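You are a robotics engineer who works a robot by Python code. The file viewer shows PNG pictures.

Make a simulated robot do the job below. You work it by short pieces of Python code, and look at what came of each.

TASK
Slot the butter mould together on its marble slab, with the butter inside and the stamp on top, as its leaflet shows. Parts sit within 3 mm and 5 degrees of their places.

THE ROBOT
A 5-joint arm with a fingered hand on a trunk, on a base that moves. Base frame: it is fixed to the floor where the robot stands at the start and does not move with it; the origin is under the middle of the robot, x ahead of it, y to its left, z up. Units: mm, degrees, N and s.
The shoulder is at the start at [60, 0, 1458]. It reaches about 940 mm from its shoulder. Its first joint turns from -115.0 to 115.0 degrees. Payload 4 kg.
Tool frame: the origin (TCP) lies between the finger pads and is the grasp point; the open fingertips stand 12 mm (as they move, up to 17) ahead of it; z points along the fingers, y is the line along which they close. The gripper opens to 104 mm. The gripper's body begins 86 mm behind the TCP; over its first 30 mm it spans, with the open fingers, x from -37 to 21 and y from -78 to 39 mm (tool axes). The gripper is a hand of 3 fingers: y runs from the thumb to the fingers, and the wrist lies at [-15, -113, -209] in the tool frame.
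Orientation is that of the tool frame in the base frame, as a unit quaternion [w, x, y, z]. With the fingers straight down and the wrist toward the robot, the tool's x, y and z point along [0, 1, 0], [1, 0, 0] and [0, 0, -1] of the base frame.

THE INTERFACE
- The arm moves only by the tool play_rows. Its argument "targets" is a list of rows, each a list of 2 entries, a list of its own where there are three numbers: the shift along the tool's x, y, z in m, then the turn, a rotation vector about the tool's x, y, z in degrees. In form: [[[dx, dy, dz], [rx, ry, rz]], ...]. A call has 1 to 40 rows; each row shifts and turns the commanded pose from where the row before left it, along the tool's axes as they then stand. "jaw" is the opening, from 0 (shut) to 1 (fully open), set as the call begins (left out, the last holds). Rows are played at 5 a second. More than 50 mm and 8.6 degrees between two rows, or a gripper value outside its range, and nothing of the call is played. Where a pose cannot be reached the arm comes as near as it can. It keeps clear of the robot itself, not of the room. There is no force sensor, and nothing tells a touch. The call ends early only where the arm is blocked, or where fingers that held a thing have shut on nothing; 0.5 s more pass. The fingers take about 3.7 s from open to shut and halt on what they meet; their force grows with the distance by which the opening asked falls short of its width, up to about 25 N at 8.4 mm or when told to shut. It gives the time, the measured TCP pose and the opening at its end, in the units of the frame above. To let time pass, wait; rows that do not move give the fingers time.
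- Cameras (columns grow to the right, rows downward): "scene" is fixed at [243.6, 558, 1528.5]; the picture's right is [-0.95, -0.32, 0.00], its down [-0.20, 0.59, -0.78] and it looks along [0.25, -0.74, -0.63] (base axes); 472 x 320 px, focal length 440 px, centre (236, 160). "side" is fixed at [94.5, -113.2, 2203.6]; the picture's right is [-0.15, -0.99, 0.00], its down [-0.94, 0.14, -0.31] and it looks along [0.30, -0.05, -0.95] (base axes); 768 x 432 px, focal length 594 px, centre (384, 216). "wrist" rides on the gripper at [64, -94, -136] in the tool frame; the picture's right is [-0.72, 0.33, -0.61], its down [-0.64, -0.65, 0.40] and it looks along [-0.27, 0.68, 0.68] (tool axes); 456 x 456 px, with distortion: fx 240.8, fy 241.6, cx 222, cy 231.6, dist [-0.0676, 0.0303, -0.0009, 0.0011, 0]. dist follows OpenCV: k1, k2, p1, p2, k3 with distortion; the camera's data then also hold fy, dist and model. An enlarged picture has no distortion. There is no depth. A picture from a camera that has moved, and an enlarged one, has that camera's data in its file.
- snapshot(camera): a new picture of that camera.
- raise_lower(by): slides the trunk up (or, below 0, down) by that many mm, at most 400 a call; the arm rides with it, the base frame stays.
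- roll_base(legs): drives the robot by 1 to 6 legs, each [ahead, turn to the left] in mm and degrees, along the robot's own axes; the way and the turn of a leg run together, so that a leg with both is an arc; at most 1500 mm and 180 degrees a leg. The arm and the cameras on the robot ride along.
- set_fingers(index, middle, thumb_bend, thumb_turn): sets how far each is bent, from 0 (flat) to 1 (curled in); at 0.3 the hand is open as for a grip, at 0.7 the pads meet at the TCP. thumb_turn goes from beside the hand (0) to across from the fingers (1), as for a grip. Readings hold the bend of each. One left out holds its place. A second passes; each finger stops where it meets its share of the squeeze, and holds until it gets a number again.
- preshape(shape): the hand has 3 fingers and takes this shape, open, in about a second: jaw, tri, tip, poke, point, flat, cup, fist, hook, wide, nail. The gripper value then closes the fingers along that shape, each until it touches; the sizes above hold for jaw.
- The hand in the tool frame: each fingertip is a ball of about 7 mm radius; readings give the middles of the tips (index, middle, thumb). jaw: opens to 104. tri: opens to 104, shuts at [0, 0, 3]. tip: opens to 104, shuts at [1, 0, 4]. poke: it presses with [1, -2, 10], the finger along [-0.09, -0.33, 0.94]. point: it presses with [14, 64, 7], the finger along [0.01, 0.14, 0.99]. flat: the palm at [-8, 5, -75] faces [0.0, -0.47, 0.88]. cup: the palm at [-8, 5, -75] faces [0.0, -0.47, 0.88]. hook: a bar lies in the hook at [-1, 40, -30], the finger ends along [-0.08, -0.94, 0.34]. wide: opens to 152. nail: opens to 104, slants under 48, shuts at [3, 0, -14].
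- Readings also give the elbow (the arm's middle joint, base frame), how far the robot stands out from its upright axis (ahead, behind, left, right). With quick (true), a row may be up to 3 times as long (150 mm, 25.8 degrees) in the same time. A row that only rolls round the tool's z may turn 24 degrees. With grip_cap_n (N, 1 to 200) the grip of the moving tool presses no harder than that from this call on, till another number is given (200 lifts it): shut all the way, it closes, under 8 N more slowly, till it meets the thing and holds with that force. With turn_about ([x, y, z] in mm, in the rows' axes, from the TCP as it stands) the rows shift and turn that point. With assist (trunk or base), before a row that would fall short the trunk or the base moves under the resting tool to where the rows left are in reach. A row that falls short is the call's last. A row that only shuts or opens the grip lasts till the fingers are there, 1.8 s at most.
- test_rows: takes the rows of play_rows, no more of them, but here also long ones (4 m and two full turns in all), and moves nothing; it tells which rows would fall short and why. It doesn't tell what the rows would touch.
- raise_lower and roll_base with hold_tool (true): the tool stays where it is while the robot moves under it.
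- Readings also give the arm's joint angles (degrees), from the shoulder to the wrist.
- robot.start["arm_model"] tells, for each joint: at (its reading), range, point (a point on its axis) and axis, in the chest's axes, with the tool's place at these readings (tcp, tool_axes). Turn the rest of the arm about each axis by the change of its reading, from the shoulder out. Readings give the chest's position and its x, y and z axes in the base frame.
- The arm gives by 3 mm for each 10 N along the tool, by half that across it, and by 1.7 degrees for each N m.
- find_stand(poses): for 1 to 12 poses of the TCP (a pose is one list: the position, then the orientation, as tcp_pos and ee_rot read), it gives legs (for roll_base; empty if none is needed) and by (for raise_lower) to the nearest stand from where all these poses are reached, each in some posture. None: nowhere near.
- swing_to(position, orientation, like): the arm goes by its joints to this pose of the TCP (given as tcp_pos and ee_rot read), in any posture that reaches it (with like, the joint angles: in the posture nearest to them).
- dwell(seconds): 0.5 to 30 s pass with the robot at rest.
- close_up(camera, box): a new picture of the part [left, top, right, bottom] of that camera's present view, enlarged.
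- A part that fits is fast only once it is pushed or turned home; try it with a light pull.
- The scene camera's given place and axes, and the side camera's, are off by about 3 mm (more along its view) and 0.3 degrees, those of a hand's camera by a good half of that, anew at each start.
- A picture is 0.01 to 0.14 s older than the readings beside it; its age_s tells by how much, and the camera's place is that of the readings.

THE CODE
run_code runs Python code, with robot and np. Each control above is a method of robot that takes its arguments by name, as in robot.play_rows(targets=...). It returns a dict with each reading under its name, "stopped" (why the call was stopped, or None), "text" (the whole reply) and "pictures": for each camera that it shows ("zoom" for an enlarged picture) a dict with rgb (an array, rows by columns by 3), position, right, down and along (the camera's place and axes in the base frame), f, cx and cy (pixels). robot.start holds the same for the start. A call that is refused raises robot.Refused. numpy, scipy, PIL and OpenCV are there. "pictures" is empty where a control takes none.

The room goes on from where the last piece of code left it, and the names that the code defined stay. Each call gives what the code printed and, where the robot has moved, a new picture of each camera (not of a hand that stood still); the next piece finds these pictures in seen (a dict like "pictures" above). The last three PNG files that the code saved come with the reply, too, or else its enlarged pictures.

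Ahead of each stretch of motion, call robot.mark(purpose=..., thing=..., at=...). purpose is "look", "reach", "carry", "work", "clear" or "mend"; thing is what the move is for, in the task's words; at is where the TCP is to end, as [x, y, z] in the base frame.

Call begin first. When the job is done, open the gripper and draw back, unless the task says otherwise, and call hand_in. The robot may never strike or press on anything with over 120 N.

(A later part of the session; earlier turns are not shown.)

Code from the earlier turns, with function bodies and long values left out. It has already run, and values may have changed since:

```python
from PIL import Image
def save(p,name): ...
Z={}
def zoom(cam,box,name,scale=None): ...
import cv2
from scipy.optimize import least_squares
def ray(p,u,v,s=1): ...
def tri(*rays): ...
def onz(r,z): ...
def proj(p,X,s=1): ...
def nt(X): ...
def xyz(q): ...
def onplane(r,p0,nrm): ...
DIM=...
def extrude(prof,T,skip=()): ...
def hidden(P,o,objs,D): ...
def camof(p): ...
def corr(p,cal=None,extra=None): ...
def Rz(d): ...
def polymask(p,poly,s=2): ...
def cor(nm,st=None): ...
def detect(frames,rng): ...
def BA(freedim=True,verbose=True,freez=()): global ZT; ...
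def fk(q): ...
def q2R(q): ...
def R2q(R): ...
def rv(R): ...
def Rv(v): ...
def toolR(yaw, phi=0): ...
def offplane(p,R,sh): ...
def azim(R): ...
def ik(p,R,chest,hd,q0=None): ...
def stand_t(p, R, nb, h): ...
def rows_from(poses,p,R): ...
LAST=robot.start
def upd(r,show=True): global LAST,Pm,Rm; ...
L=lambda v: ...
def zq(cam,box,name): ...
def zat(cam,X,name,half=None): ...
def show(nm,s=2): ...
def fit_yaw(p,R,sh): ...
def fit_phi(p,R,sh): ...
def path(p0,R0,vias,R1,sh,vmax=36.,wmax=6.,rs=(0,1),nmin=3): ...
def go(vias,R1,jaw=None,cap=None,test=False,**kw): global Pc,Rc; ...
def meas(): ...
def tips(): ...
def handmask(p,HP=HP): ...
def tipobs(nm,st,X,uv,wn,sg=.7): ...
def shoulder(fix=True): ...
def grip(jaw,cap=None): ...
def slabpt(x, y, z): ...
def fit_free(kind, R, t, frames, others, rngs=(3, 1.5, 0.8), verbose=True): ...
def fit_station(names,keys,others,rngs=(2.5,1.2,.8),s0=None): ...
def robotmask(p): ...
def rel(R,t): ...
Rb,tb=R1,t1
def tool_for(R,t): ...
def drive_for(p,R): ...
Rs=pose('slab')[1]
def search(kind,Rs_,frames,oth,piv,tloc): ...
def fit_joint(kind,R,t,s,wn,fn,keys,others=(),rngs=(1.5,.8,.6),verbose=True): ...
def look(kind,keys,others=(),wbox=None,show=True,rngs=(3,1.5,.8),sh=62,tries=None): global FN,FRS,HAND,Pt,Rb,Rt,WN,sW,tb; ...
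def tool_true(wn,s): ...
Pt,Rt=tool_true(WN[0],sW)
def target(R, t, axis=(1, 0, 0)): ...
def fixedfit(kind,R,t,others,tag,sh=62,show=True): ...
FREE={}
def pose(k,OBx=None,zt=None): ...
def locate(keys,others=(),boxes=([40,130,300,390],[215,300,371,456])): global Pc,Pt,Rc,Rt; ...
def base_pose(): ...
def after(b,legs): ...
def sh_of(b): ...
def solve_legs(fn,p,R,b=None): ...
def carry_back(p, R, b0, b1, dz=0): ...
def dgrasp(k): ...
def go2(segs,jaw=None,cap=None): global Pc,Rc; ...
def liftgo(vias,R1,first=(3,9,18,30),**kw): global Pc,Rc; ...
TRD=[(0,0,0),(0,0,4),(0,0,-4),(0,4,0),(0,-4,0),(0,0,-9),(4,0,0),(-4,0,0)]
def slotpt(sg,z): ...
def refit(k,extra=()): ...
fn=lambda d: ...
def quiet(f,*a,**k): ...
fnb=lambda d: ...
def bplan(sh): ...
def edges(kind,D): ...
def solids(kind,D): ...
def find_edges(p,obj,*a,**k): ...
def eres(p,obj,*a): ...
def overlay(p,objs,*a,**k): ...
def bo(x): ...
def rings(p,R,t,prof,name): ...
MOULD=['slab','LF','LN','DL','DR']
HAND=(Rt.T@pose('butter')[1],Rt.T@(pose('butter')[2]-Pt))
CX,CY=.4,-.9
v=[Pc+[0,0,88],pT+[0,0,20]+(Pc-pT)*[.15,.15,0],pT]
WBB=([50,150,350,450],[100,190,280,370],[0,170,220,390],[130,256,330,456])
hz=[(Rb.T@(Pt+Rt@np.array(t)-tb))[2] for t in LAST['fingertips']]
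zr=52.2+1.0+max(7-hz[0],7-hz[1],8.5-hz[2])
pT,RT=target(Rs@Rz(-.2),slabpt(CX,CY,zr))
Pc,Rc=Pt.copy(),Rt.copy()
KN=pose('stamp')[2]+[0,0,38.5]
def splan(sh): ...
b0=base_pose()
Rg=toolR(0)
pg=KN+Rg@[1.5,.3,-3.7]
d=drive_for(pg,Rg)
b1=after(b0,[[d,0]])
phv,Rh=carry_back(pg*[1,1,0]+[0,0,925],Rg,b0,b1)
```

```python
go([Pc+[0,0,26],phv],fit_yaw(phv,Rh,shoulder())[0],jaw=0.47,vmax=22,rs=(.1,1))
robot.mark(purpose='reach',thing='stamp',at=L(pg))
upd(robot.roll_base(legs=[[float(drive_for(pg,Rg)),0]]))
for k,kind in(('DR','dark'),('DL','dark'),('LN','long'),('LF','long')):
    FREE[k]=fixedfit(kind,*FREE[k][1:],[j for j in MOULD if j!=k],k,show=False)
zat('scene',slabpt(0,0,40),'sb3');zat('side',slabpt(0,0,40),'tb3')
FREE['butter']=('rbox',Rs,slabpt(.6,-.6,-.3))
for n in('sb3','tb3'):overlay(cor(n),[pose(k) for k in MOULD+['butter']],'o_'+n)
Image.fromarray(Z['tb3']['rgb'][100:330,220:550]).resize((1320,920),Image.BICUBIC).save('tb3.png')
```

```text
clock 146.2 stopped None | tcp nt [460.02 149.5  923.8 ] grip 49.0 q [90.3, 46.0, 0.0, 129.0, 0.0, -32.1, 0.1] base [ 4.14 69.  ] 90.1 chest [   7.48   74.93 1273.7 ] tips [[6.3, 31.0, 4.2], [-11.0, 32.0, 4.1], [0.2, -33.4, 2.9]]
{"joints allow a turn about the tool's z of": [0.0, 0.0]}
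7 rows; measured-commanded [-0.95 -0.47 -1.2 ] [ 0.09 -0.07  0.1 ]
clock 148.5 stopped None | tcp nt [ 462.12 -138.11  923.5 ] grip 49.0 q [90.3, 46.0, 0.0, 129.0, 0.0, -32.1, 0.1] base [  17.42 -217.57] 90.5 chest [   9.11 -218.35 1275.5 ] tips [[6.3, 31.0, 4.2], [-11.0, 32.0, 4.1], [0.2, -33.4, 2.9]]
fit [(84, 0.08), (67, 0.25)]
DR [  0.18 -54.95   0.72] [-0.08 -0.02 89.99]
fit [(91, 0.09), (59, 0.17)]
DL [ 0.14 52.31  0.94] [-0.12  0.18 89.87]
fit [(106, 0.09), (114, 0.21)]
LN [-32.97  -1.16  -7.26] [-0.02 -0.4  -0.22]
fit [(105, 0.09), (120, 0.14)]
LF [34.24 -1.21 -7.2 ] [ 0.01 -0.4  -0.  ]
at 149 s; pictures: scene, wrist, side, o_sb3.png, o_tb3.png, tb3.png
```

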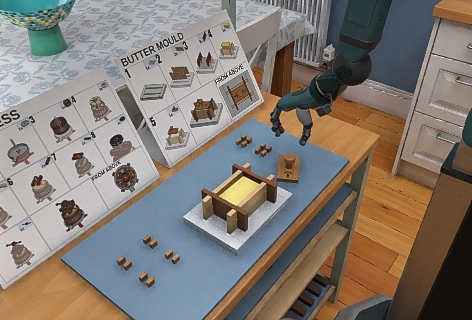

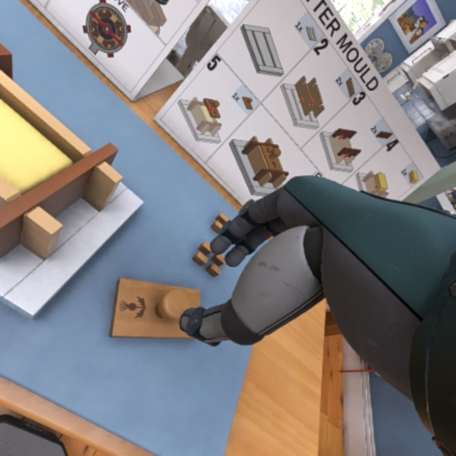

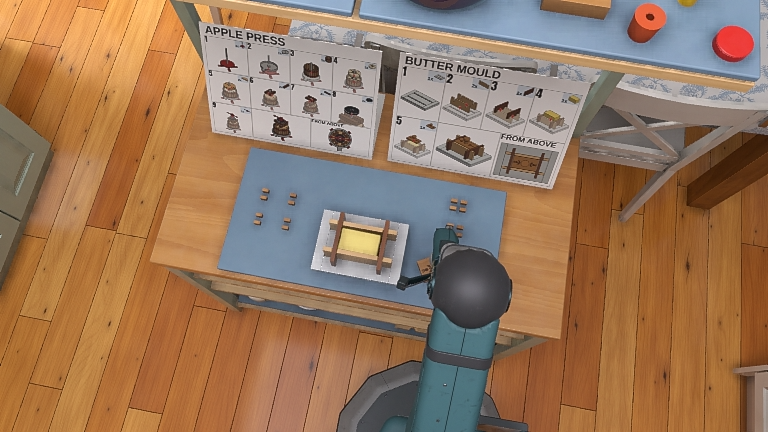

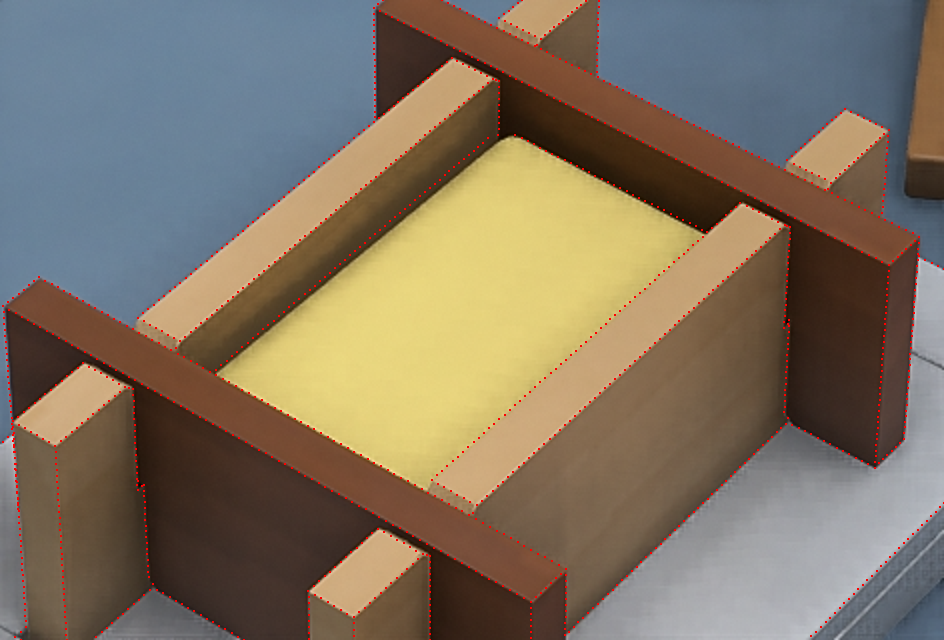

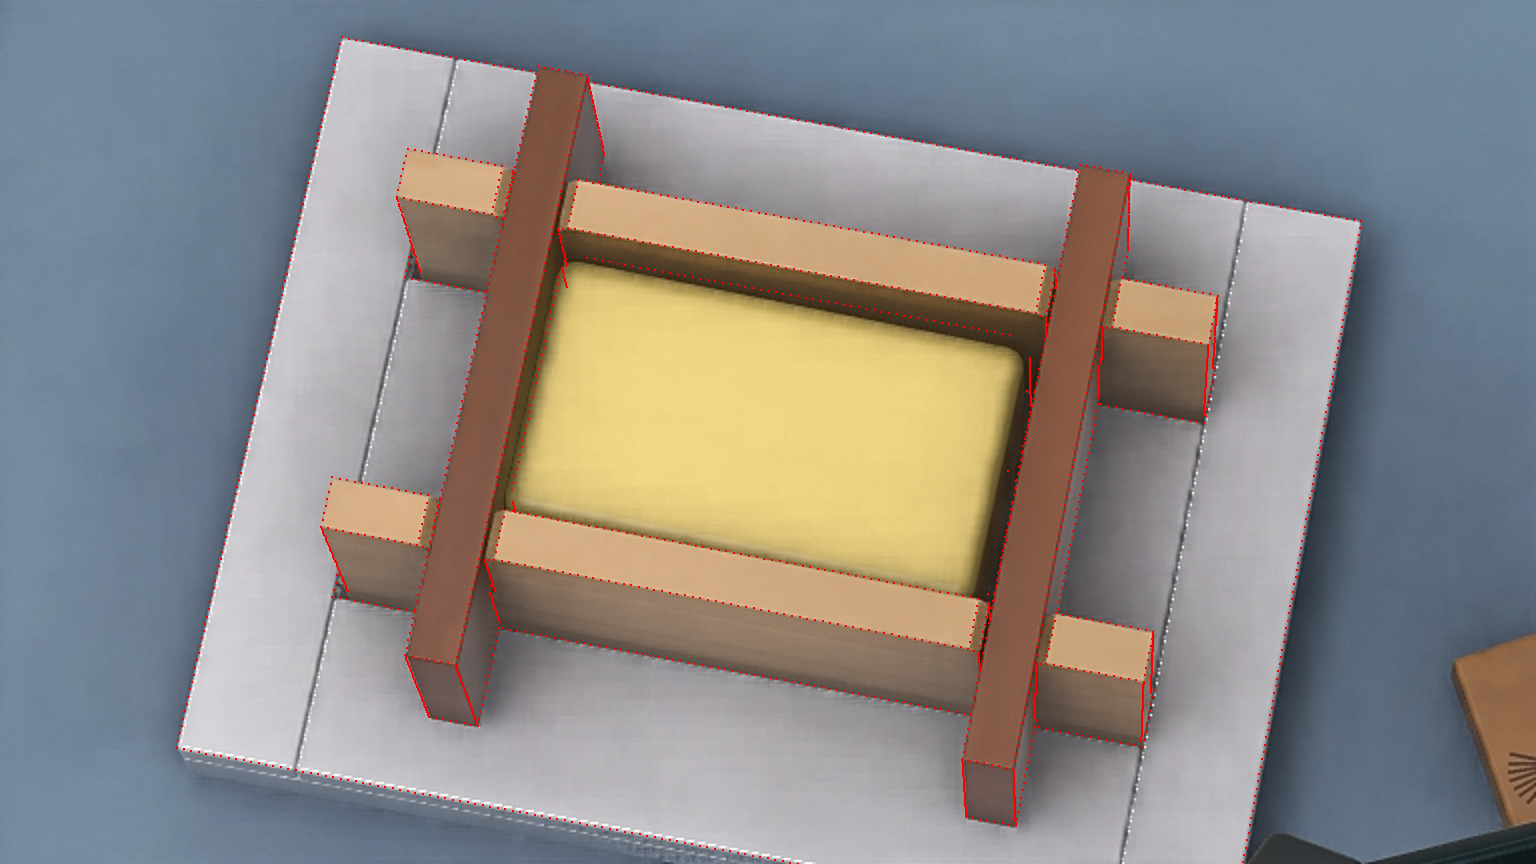

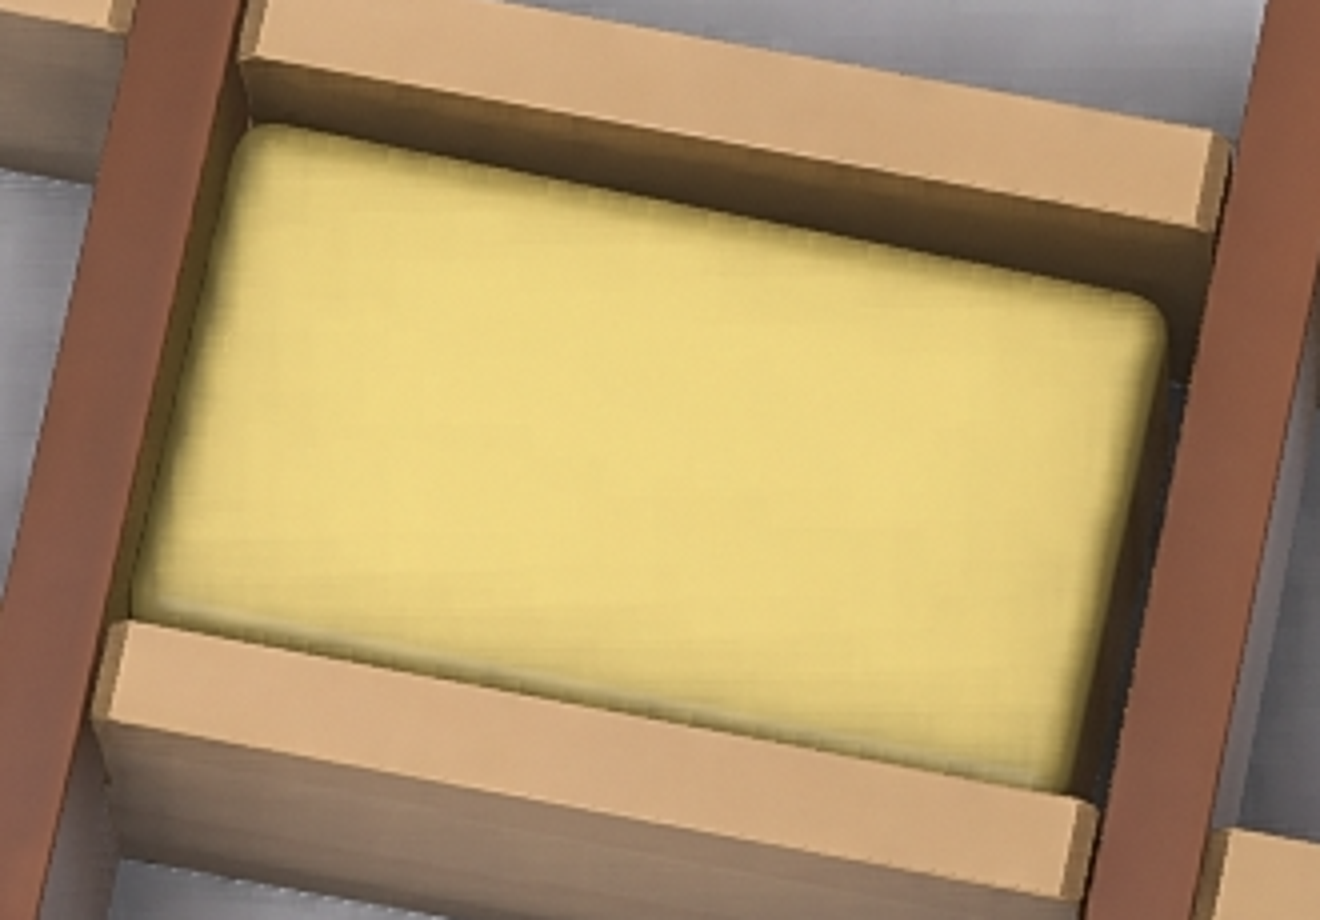

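```python
ff=[(cor(n),None,1) for n in('sb3','tb3')]
R1,t1=fit_free('rbox',Rs@Rz(-1.1),slabpt(-1,.4,-.3),ff,[pose(k) for k in MOULD],(1.2,.8,.6));a,b=rel(R1,t1);print('butter',a,rv(b),rel(R1,t1+R1@[0,0,22])[0]);FREE['butter']=('rbox',R1,t1)
HP=[(172,325),(185,300),(222,290),(205,240),(240,200),(290,172),(370,186),(456,208),(456,330),(456,456),(428,456),(398,390),(325,302),(290,328),(245,349),(180,352)]
locate(['stamp','slab','DR','LF','LN'],['DL','butter'],boxes=([40,130,300,390],[0,130,200,330]))
pg,Rg=splan(shoulder());print(nt(pg),azim(Rg))
go([pg+[0,0,45],pg+[0,0,25],pg],Rg,vmax=15)
upd(robot.dwell(seconds=0.5),False)
p=locate(['stamp','slab','DR','LF','LN'],['DL','butter'],boxes=([40,130,300,390],[0,90,200,290]));print(nt(Pt-pg),[Pt+Rt@np.array(t)-pose('stamp')[2] for t in LAST['fingertips']])
overlay(p,[pose(k) for k in('stamp','slab','DR')],'o_a',pts=[(Pt+Rt@np.array(t),7) for t in LAST['fingertips']])
zat('scene',KN,'sx');show('sx')
```

```text
fit [(41, 0.18), (60, 0.18)]
butter [ 0.62 -0.62 -0.3 ] [ 0.72 -3.02 -0.66] [-0.54 -0.89 21.67]
station [-1.52  0.31  0.14  0.08 -0.08  0.07] [('w49_0', 'stamp', 62, 0.13), ('w49_0', 'slab', 37, 0.16), ('w49_0', 'DR', 38, 0.15), ('w49_0', 'LF', 53, 0.15), ('w49_0', 'LN', 32, 0.18), ('w49_1', 'stamp', 49, 0.07), ('w49_1', 'slab', 46, 0.23), ('w49_1', 'DR', 61, 0.35), ('w49_1', 'LF', 72, 0.13), ('w49_1', 'LN', 75, 0.21)]
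true-read [-0.54 -0.24  0.68] [ 0.02 -0.09 -0.03]
[ 462.93 -144.37  854.84] -0.22920446279084022
clock 150.3 stopped None | tcp nt [ 464.15 -145.76  854.1 ] grip 49.0 q [91.1, 58.6, 0.0, 122.4, 0.0, -38.2, -0.2] base [  17.48 -217.45] 90.5 chest [   9.96 -217.74 1274.9 ] tips [[6.3, 31.0, 4.2], [-11.0, 32.0, 4.1], [0.2, -33.4, 2.9]]
{"joints allow a turn about the tool's z of": [0.0, 0.0]}
7 rows; measured-commanded [ 1.23 -1.39 -0.74] [-0.07 -0.09  0.05]
station [-1.07  0.04 -0.65 -0.07  0.16  0.05] [('w50_0', 'stamp', 45, 0.09), ('w50_0', 'slab', 38, 0.07), ('w50_0', 'LF', 24, 0.26), ('w50_0', 'LN', 52, 0.27), ('w50_1', 'stamp', 27, 0.16), ('w50_1', 'slab', 46, 0.16), ('w50_1', 'DR', 41, 0.43), ('w50_1', 'LF', 88, 0.32), ('w50_1', 'LN', 110, 0.23)]
true-read [-0.43  1.4   0.64] [-0.18 -0.09 -0.12]
[ 0.61 -0.06  0.1 ] [array([32.67, -3.37, 38.18]), array([ 27.84, -20.01,  38.35]), array([-30.07,  12.38,  39.29])]
at 151 s; pictures: scene, wrist, side, o_a.png, sx.png
```

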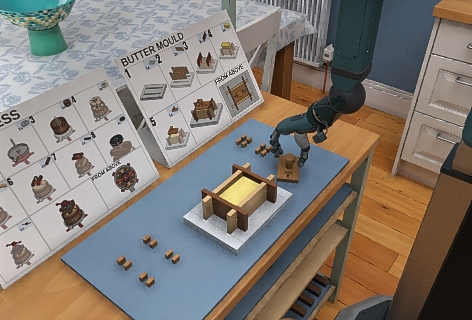

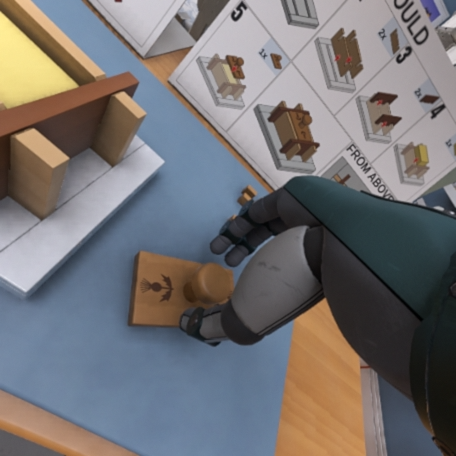

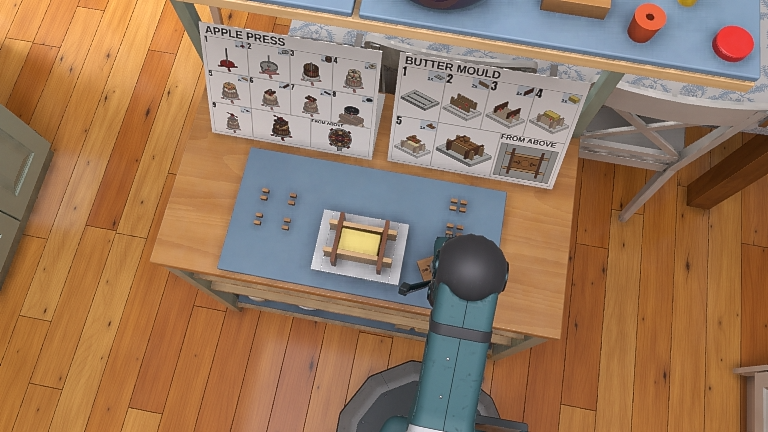

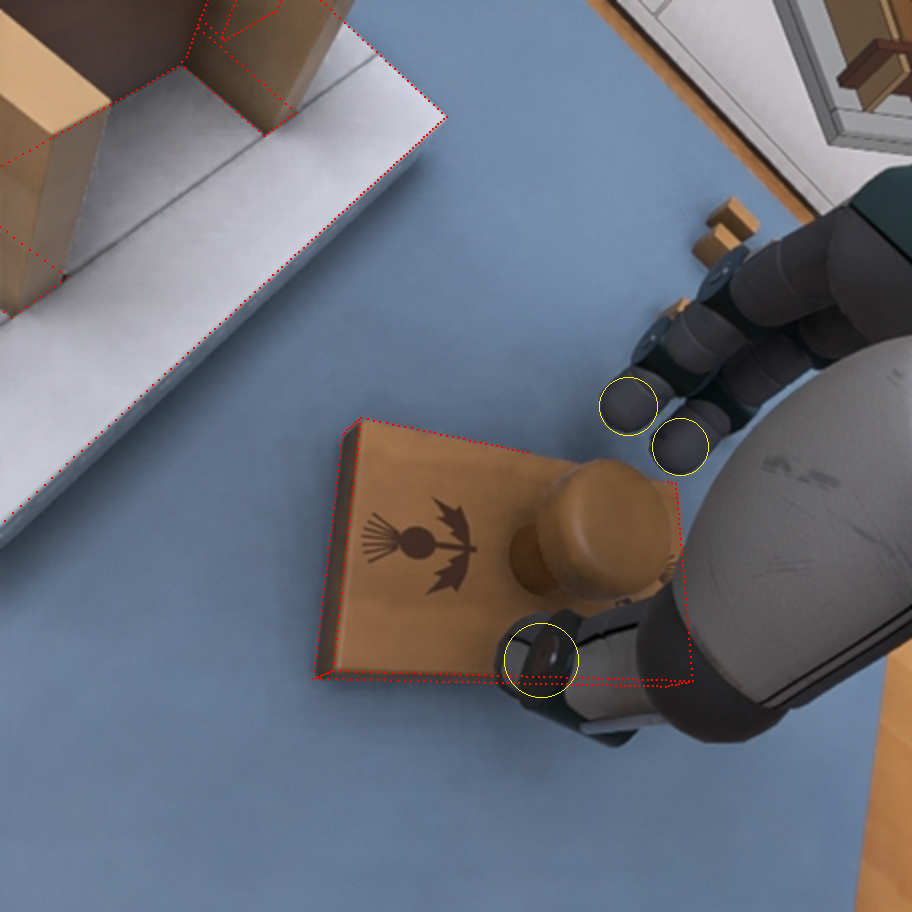

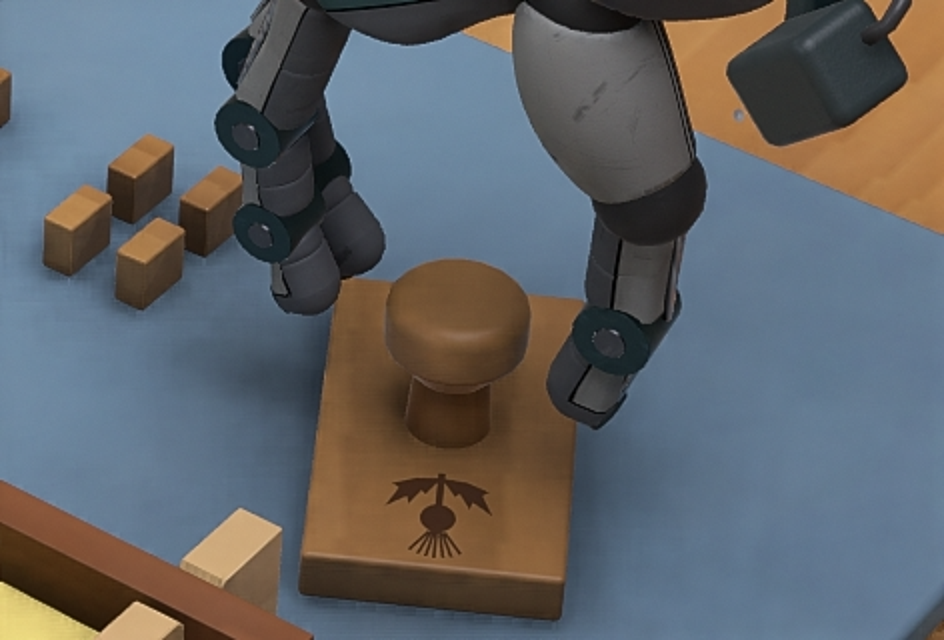

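```python
def fit_up(kind,x,frames,oth):
    x=np.array(x,float);mk=lambda x:(kind,Rs@Rz(x[3]),slabpt(*x[:3]))
    for rng in(1.5,1,.7):
        obs=[find_edges(p,mk(x),oth,DIM,rng_mm=rng,mask=m,skipbottom=False) for p,m,w in frames]
        def res(x):
            e=np.concatenate([eres(p,mk(x),DIM,ob) for (p,m,w),ob in zip(frames,obs)])/.5;return np.sign(e)*np.sqrt(np.log1p(e*e))
        x=least_squares(res,x).x
    print(kind,x,[np.median(abs(eres(p,mk(x),DIM,ob))).round(2) for (p,m,w),ob in zip(frames,obs)]);return mk(x)
FREE['butter']=fit_up('rbox',[-1,0,-.3,-1],ff,[pose(k) for k in MOULD])
HAND=(Rt.T@pose('stamp')[1],Rt.T@(pose('stamp')[2]-Pt));YAW0=0
grip(0,9);upd(robot.dwell(seconds=1.0));upd(robot.dwell(seconds=0.5));print(LAST['bend'])
HPC=[(182,305),(190,262),(203,244),(240,203),(290,172),(370,186),(456,208),(456,330),(456,456),(428,456),(398,390),(325,302),(290,322),(245,338),(190,326)]
WBS=([50,150,350,450],[105,215,245,355],[0,90,200,290])
look('stamp',['slab','DR','LF','LN'],['DL','butter'],wbox=WBS,tries=TRD)
```

```text
rbox [-0.97 -0.91 -1.04 -0.97] [np.float64(1.74), np.float64(0.14)]
clock 152.6 stopped None | tcp nt [ 463.78 -145.89  854.2 ] grip 22.2 q [91.1, 58.6, 0.0, 122.4, 0.0, -38.2, -0.2] base [  17.48 -217.45] 90.5 chest [   9.87 -217.77 1274.9 ] tips [[6.3, 16.4, 3.9], [-10.5, 17.5, 3.7], [-0.2, -21.2, 3.4]]
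{"joints allow a turn about the tool's z of": [0.0, 0.0]}
clock 153.6 stopped None | tcp nt [ 463.9  -145.96  854.3 ] grip 21.7 q [91.1, 58.6, 0.0, 122.4, 0.0, -38.2, -0.2] base [  17.48 -217.45] 90.5 chest [   9.87 -217.77 1274.9 ] tips [[6.3, 16.4, 3.9], [-10.5, 17.5, 3.7], [-0.2, -21.2, 3.4]]
clock 154.1 stopped None | tcp nt [ 463.87 -145.86  854.3 ] grip 21.7 q [91.1, 58.6, 0.0, 122.4, 0.0, -38.2, -0.2] base [  17.48 -217.45] 90.5 chest [   9.87 -217.77 1274.9 ] tips [[6.3, 16.4, 3.9], [-10.5, 17.5, 3.7], [-0.2, -21.2, 3.4]]
[0.63, 0.63, 0.6, 1.0]
score 139
joint [-1.12  0.08 -0.73 -0.05  0.18  0.06] w51_0:None:88:0.30 w51_0:slab:28:0.09 w51_0:LF:9:0.27 w51_0:LN:20:0.55 w51_1:None:99:0.15 w51_2:None:39:0.09 w51_2:slab:45:0.16 w51_2:DR:41:0.41 w51_2:LF:89:0.28 w51_2:LN:113:0.33 s51:None:56:0.14 t51:None:13:0.11
ALL   [ -10.15 -192.35  -20.59] [-0.97  0.11 29.31]
wrist [ -10.17 -192.35  -20.57] [-1.    0.22 29.29]
fixed [ -10.   -192.5   -20.24] [-1.49 -0.35 29.4 ]
in-hand change [-0.49 -1.11 -0.55] [-0.11 -0.96 -0.35]
at 154 s; pictures: scene, wrist, side, o_a.png, o_b.png, o_c.png
```

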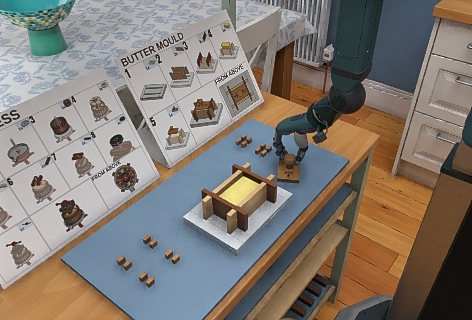

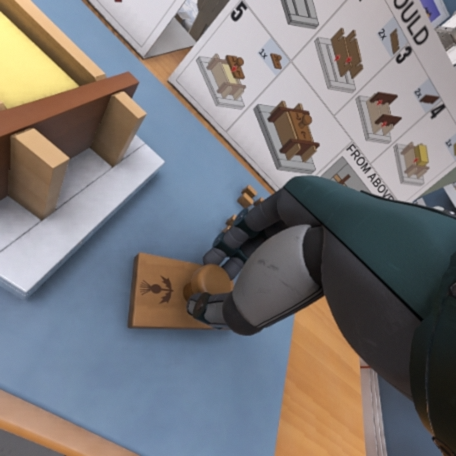

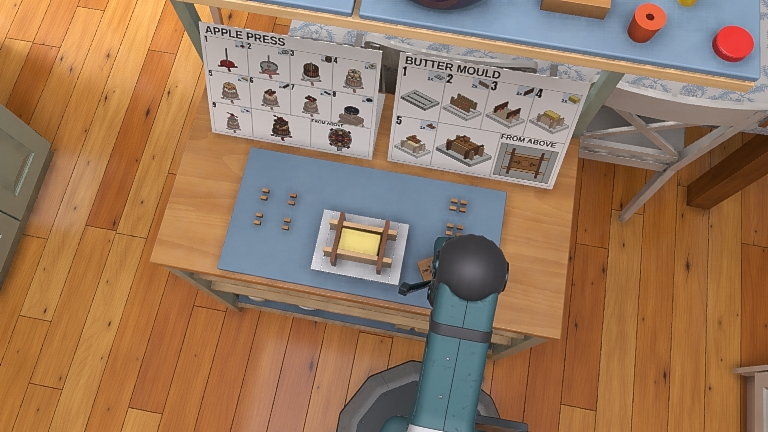

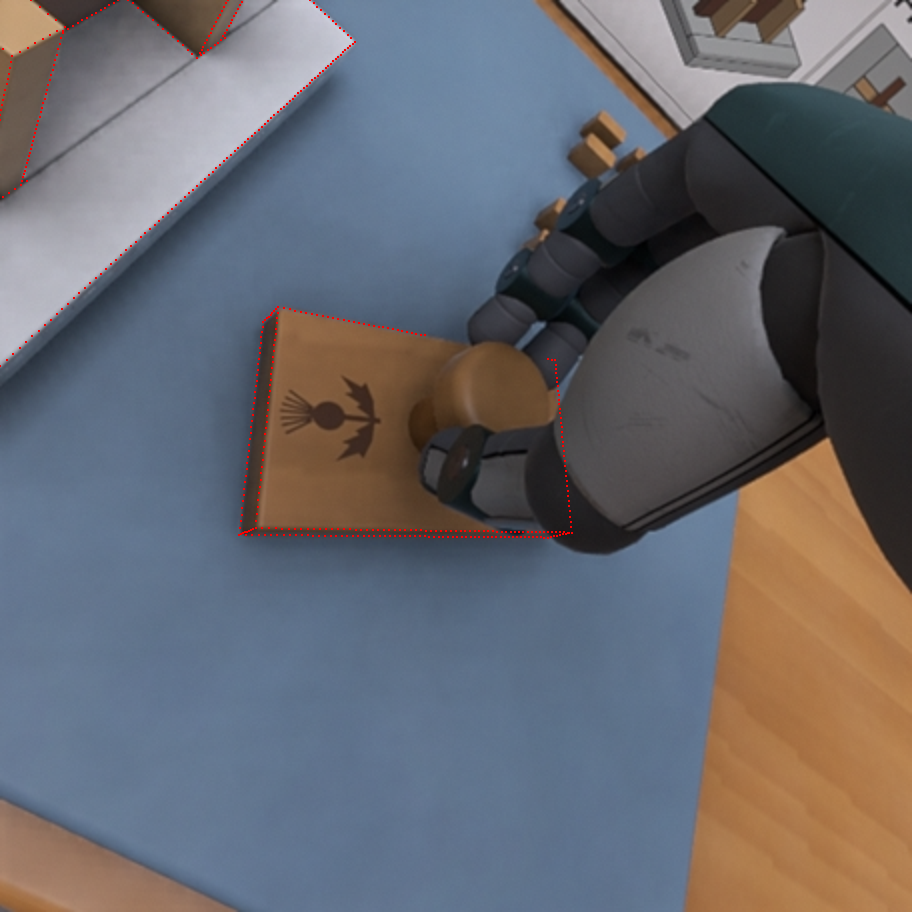

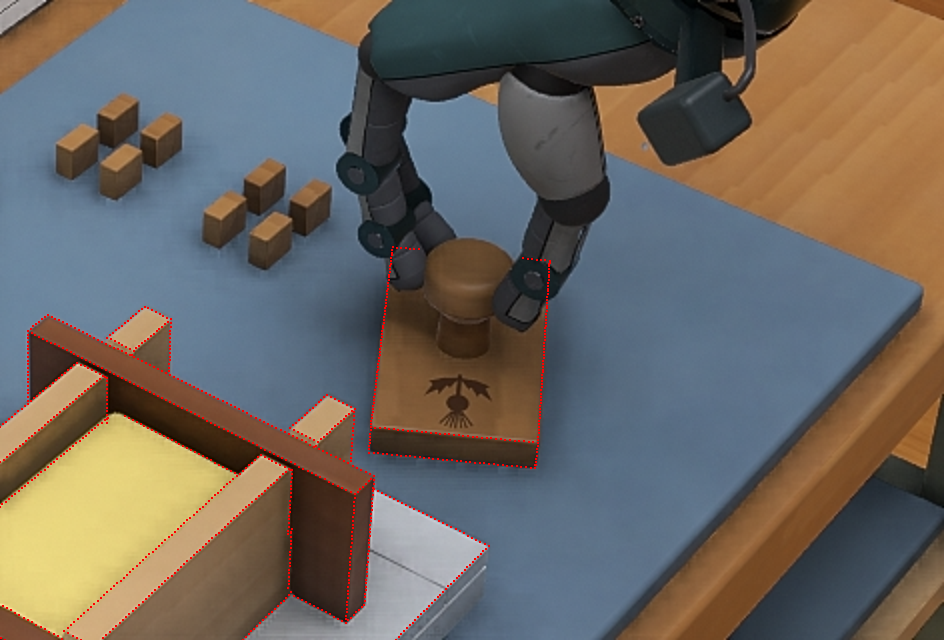

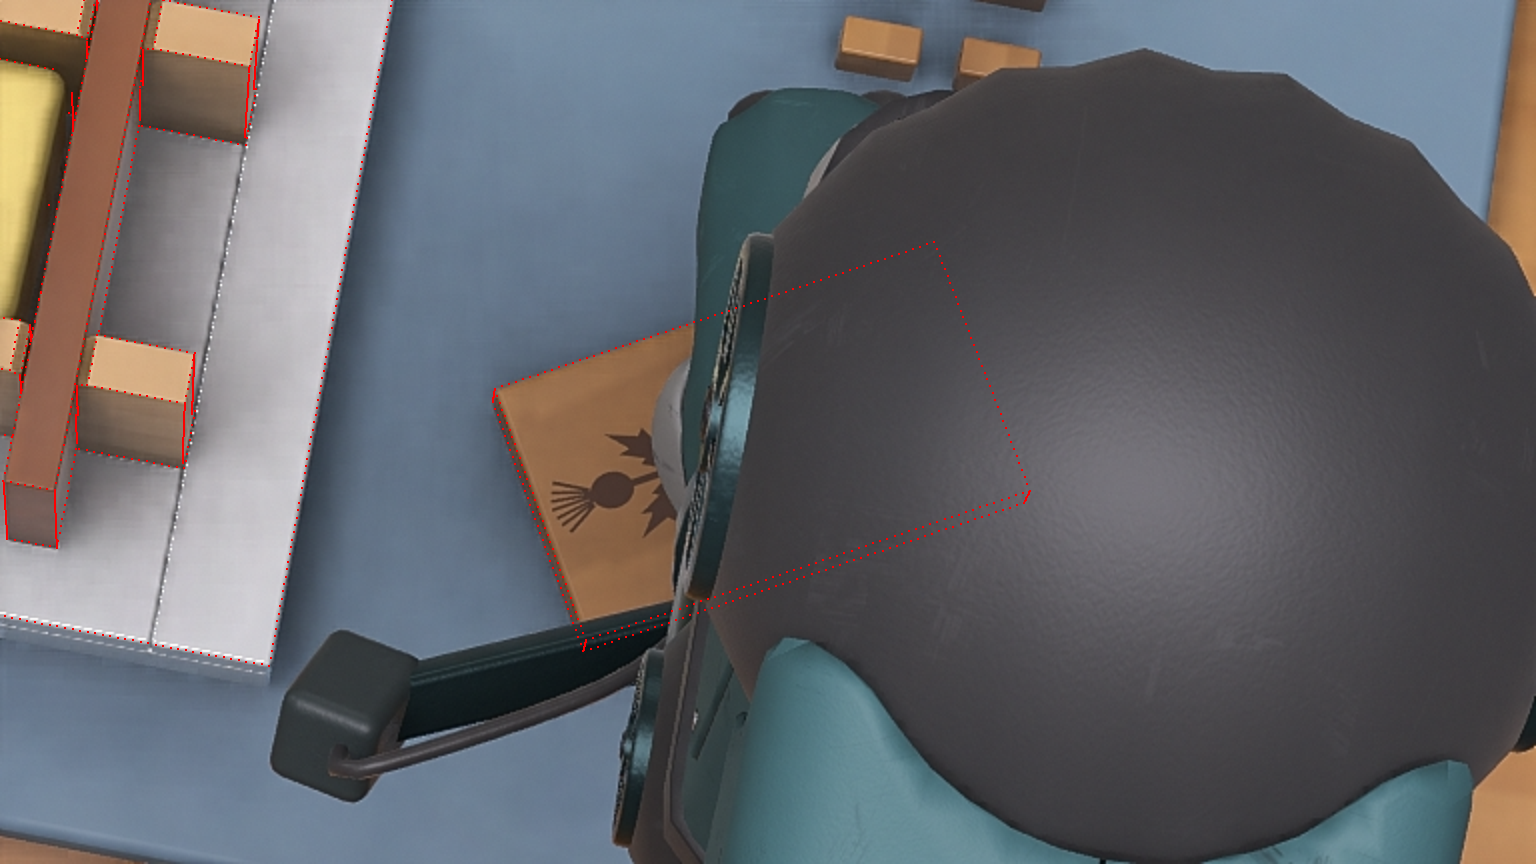

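```python
SX,SY=.2,-.9
robot.mark(purpose='carry',thing='stamp',at=L(tool_for(Rs,slabpt(SX,SY,43))[0]))
Pc,Rc=Pt.copy(),Rt.copy();h0=HAND[1].copy()
go([Pc+[0,0,12]],Rc,vmax=6)
quiet(look,'stamp',['slab','DR','LF','LN'],['DL','butter'],wbox=WBS,tries=TRD,show=False)
assert np.linalg.norm(HAND[1]-h0)<3
Pc,Rc=Pt.copy(),Rt.copy()
go([Pc+[0,0,82]],Rc,vmax=20)
look('stamp',['slab','DR','LF','LN'],['DL','butter'],wbox=WBS,tries=TRD,show=False)
pT,RT=tool_for(Rs,slabpt(SX,SY,43));fn=lambda d:[[d,0],[60,-15]]
legs=solve_legs(fn,pT,RT);b2=after(base_pose(),legs);print(legs,b2,ik(pT,RT,xyz([b2[0],b2[1],1275]),b2[2]-19.2))
overlay(FRS[-2][0],[('stamp',Rb,tb)],'o_b')
```

```text
clock 155.2 stopped None | tcp nt [ 462.68 -144.58  866.9 ] grip 21.7 q [91.0, 56.5, 0.0, 123.7, 0.0, -37.4, -0.1] base [  17.48 -217.45] 90.5 chest [   9.96 -217.74 1274.9 ] tips [[6.3, 16.4, 3.9], [-10.5, 17.5, 3.7], [-0.2, -21.2, 3.4]]
{"joints allow a turn about the tool's z of": [0.0, 0.0]}
4 rows; measured-commanded [-0.84 -0.09 -0.09] [0.17 0.11 0.12]
score 128
ALL   [ -10.97 -191.39   -9.73] [-0.78  0.06 29.57]
in-hand change [ 0.15 -0.05  0.06] [-0.03  0.05 -0.22]
clock 156.8 stopped None | tcp nt [ 464.42 -144.08  948.2 ] grip 21.7 q [91.0, 41.6, 0.0, 130.4, 0.0, -29.0, -0.1] base [  17.48 -217.45] 90.5 chest [   9.87 -217.77 1274.9 ] tips [[6.3, 16.4, 3.9], [-10.5, 17.5, 3.7], [-0.2, -21.2, 3.4]]
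{"joints allow a turn about the tool's z of": [0.0, 0.0]}
6 rows; measured-commanded [ 1.64 -0.31  0.29] [0.13 0.03 0.08]
score 167
joint [-0.53  0.7   0.1   0.14  0.03  0.06] w53_0:None:80:0.15 w53_0:slab:28:0.16 w53_0:DR:27:0.13 w53_0:LF:39:0.14 w53_1:None:98:0.30 w53_1:slab:6:0.37 w53_2:None:40:0.17 w53_2:slab:38:0.30 w53_2:DR:56:0.28 w53_2:LF:91:0.15 w53_2:LN:59:0.31 s53:None:59:0.32 t53:None:54:0.31
ALL   [ -10.08 -190.9    71.5 ] [ 1.4   0.41 29.83]
wrist [ -10.17 -190.95   72.06] [ 0.77  0.38 29.79]
fixed [  -9.97 -190.75   70.85] [ 2.17  0.28 29.86]
in-hand change [0.23 0.07 1.17] [ 0.97  1.94 -0.24]
[[408.1145473067567, 0.0], [60.0, -15.0]] [ 11.17 249.73  75.8 ] (array([107.5 ,  50.2 , 116.39, -24.62,  -2.06]), np.float64(0.0013371088931002713))
at 157 s; pictures: scene, wrist, side, o_b.png
```

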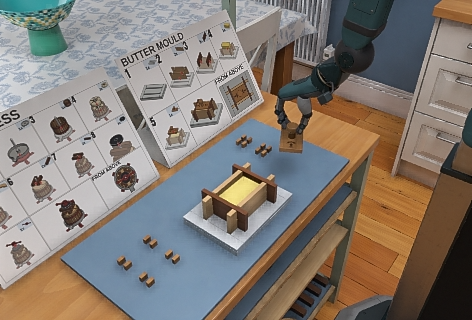

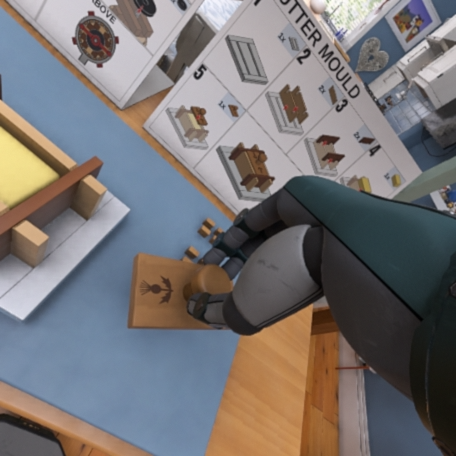

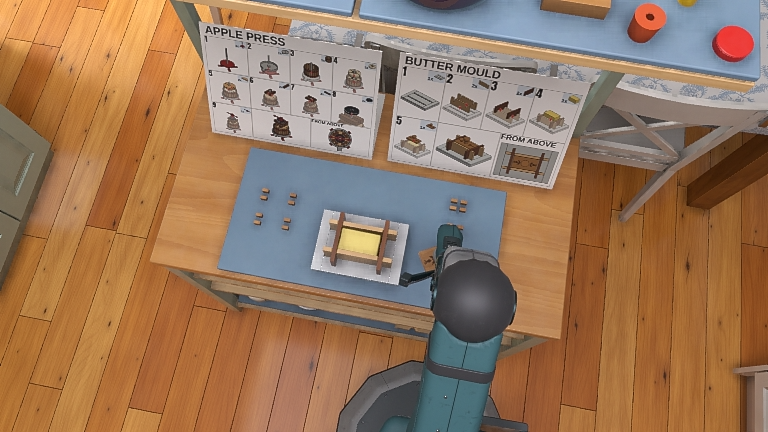

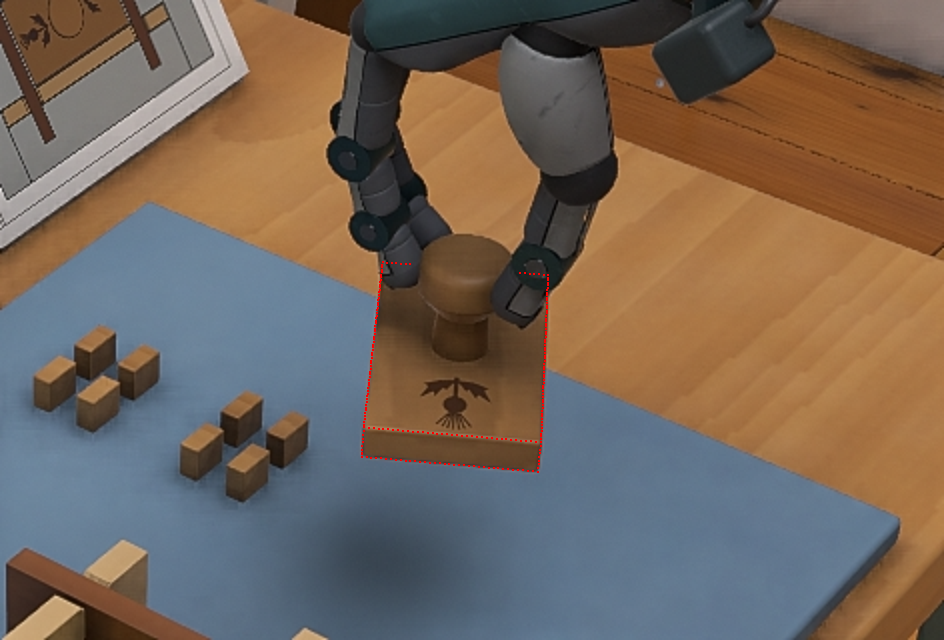

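```python
def cmp(a,b):
    A,B=[cv2.cvtColor(Z[n]['rgb'],cv2.COLOR_RGB2GRAY).astype(np.float32) for n in(a,b)]
    for box in[(110,200,215,295),(85,115,150,175),(60,340,130,390)]:
        s=np.s_[box[1]:box[3],box[0]:box[2]];W=np.eye(2,3,dtype=np.float32)
        try:cc,W=cv2.findTransformECC(A[s].copy(),B[s].copy(),W,cv2.MOTION_TRANSLATION);print(box,W[:,2],round(cc,2))
        except Exception as e:print('fail')
cmp('w51_1','w52_1');cmp('w52_1','w53_1')
Image.fromarray(np.hstack([Z[n]['rgb'] for n in('w51_1','w52_1','w53_1')])).save('cmp.png')
```

```text
(110, 200, 215, 295) [-0.55  0.4 ] 0.98
(85, 115, 150, 175) [-1.36  0.62] 0.96
(60, 340, 130, 390) [-1.3   2.71] 0.91
(110, 200, 215, 295) [0.03 0.03] 1.0
(85, 115, 150, 175) [1.01 0.93] 0.65
(60, 340, 130, 390) [ 1.61 -8.57] 0.74
at 157 s; pictures: cmp.png
```

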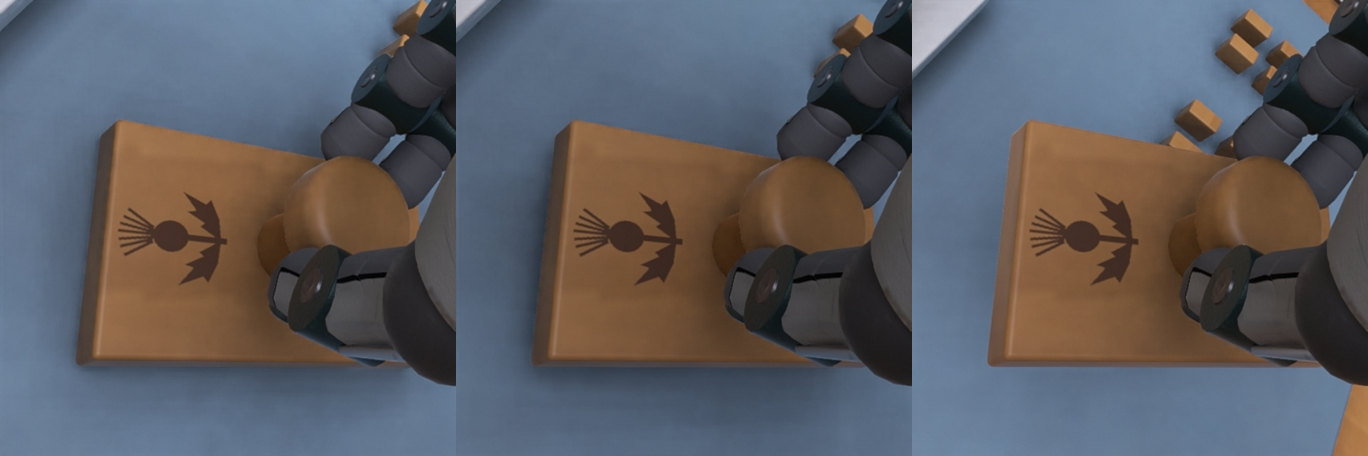

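```python
Rb,tb=Rs@Rz(29.8),slabpt(-10.1,-190.9,72.2);HAND=(Rt.T@Rb,Rt.T@(tb-Pt));HAND_S=HAND
pT,RT=tool_for(Rs,slabpt(SX,SY,43));legs=solve_legs(fn,pT,RT);print(legs)
upd(robot.roll_base(legs=legs))
Pc,Rc=meas()
pT,RT=target(Rs,slabpt(SX,SY,58),axis=(0,0,1))
go([(Pc+2*pT)/3*[1,1,0]+[0,0,Pc[2]],pT],RT,vmax=22);upd(robot.dwell(seconds=0.5),False)
WBS=([50,150,350,450],[105,215,245,355],[0,170,220,390],[130,256,330,456])
look('stamp',MOULD,['butter'],wbox=WBS,rngs=(1.5,1,.7));cmp('w53_1',WN[1])
a,b=rel(Rt@HAND_S[0],Pt+Rt@HAND_S[1]);print('by grip',a,rv(b))
```

```text
[[388.4286132710366, 0.0], [60.0, -15.0]]
clock 160.4 stopped None | tcp nt [469.27 186.18 949.7 ] grip 21.7 q [91.0, 41.4, 0.0, 130.4, 0.0, -29.0, -0.1] base [ 14.21 231.03] 75.9 chest [  12.27  232.04 1275.2 ] tips [[6.3, 16.4, 3.9], [-10.5, 17.5, 3.7], [-0.2, -21.2, 3.4]]
left-over turn -0.26
clock 162.4 stopped None | tcp nt [476.51  44.69 931.9 ] grip 21.7 q [106.1, 47.5, 0.0, 118.4, 0.0, -23.0, -0.1] base [ 14.21 231.03] 75.9 chest [  12.15  231.47 1275.2 ] tips [[6.3, 16.4, 3.9], [-10.5, 17.5, 3.7], [-0.2, -21.2, 3.4]]
{"joints allow a turn about the tool's z of": [0.0, 0.0]}
8 rows; measured-commanded [ 0.87 -0.5  -2.22] [0.17 0.22 0.1 ]
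joint [1.12 0.23 1.35 0.07 0.08 0.03] w54_0:None:87:0.21 w54_0:slab:61:0.10 w54_0:LF:51:0.15 w54_0:LN:97:0.17 w54_0:DL:65:0.49 w54_0:DR:20:0.04 w54_1:None:98:0.47 w54_1:slab:16:0.21 w54_1:LF:51:0.15 w54_1:LN:85:0.28 w54_1:DL:62:0.45 w54_1:DR:15:0.07 w54_2:None:97:0.20 w54_2:slab:70:0.06 w54_2:LF:65:0.19 w54_2:LN:99:0.25 w54_2:DL:73:0.54 w54_2:DR:11:0.11 w54_3:None:76:0.27 w54_3:slab:28:0.31 w54_3:LN:67:0.19 w54_3:DR:30:0.14 s54:None:100:0.44 t54:None:64:0.84
ALL   [-0.36 -2.12 55.6 ] [-0.23  1.01 -0.68]
wrist [-0.73 -1.87 57.1 ] [-1.01  2.22 -0.92]
fixed [ 0.22 -2.74 54.95] [ 0.07  0.19 -0.59]
in-hand change [-0.28 -0.02  0.28] [ 0.68 -0.66  0.38]
(110, 200, 215, 295) [-0.04 -0.04] 0.99
(85, 115, 150, 175) [0.59 0.2 ] 0.6
(60, 340, 130, 390) [-1.65  9.57] 0.76
by grip [-0.2  -1.89 55.88] [ 0.    0.09 -0.3 ]
at 163 s; pictures: scene, wrist, side, o_a.png, o_b.png, o_c.png
```

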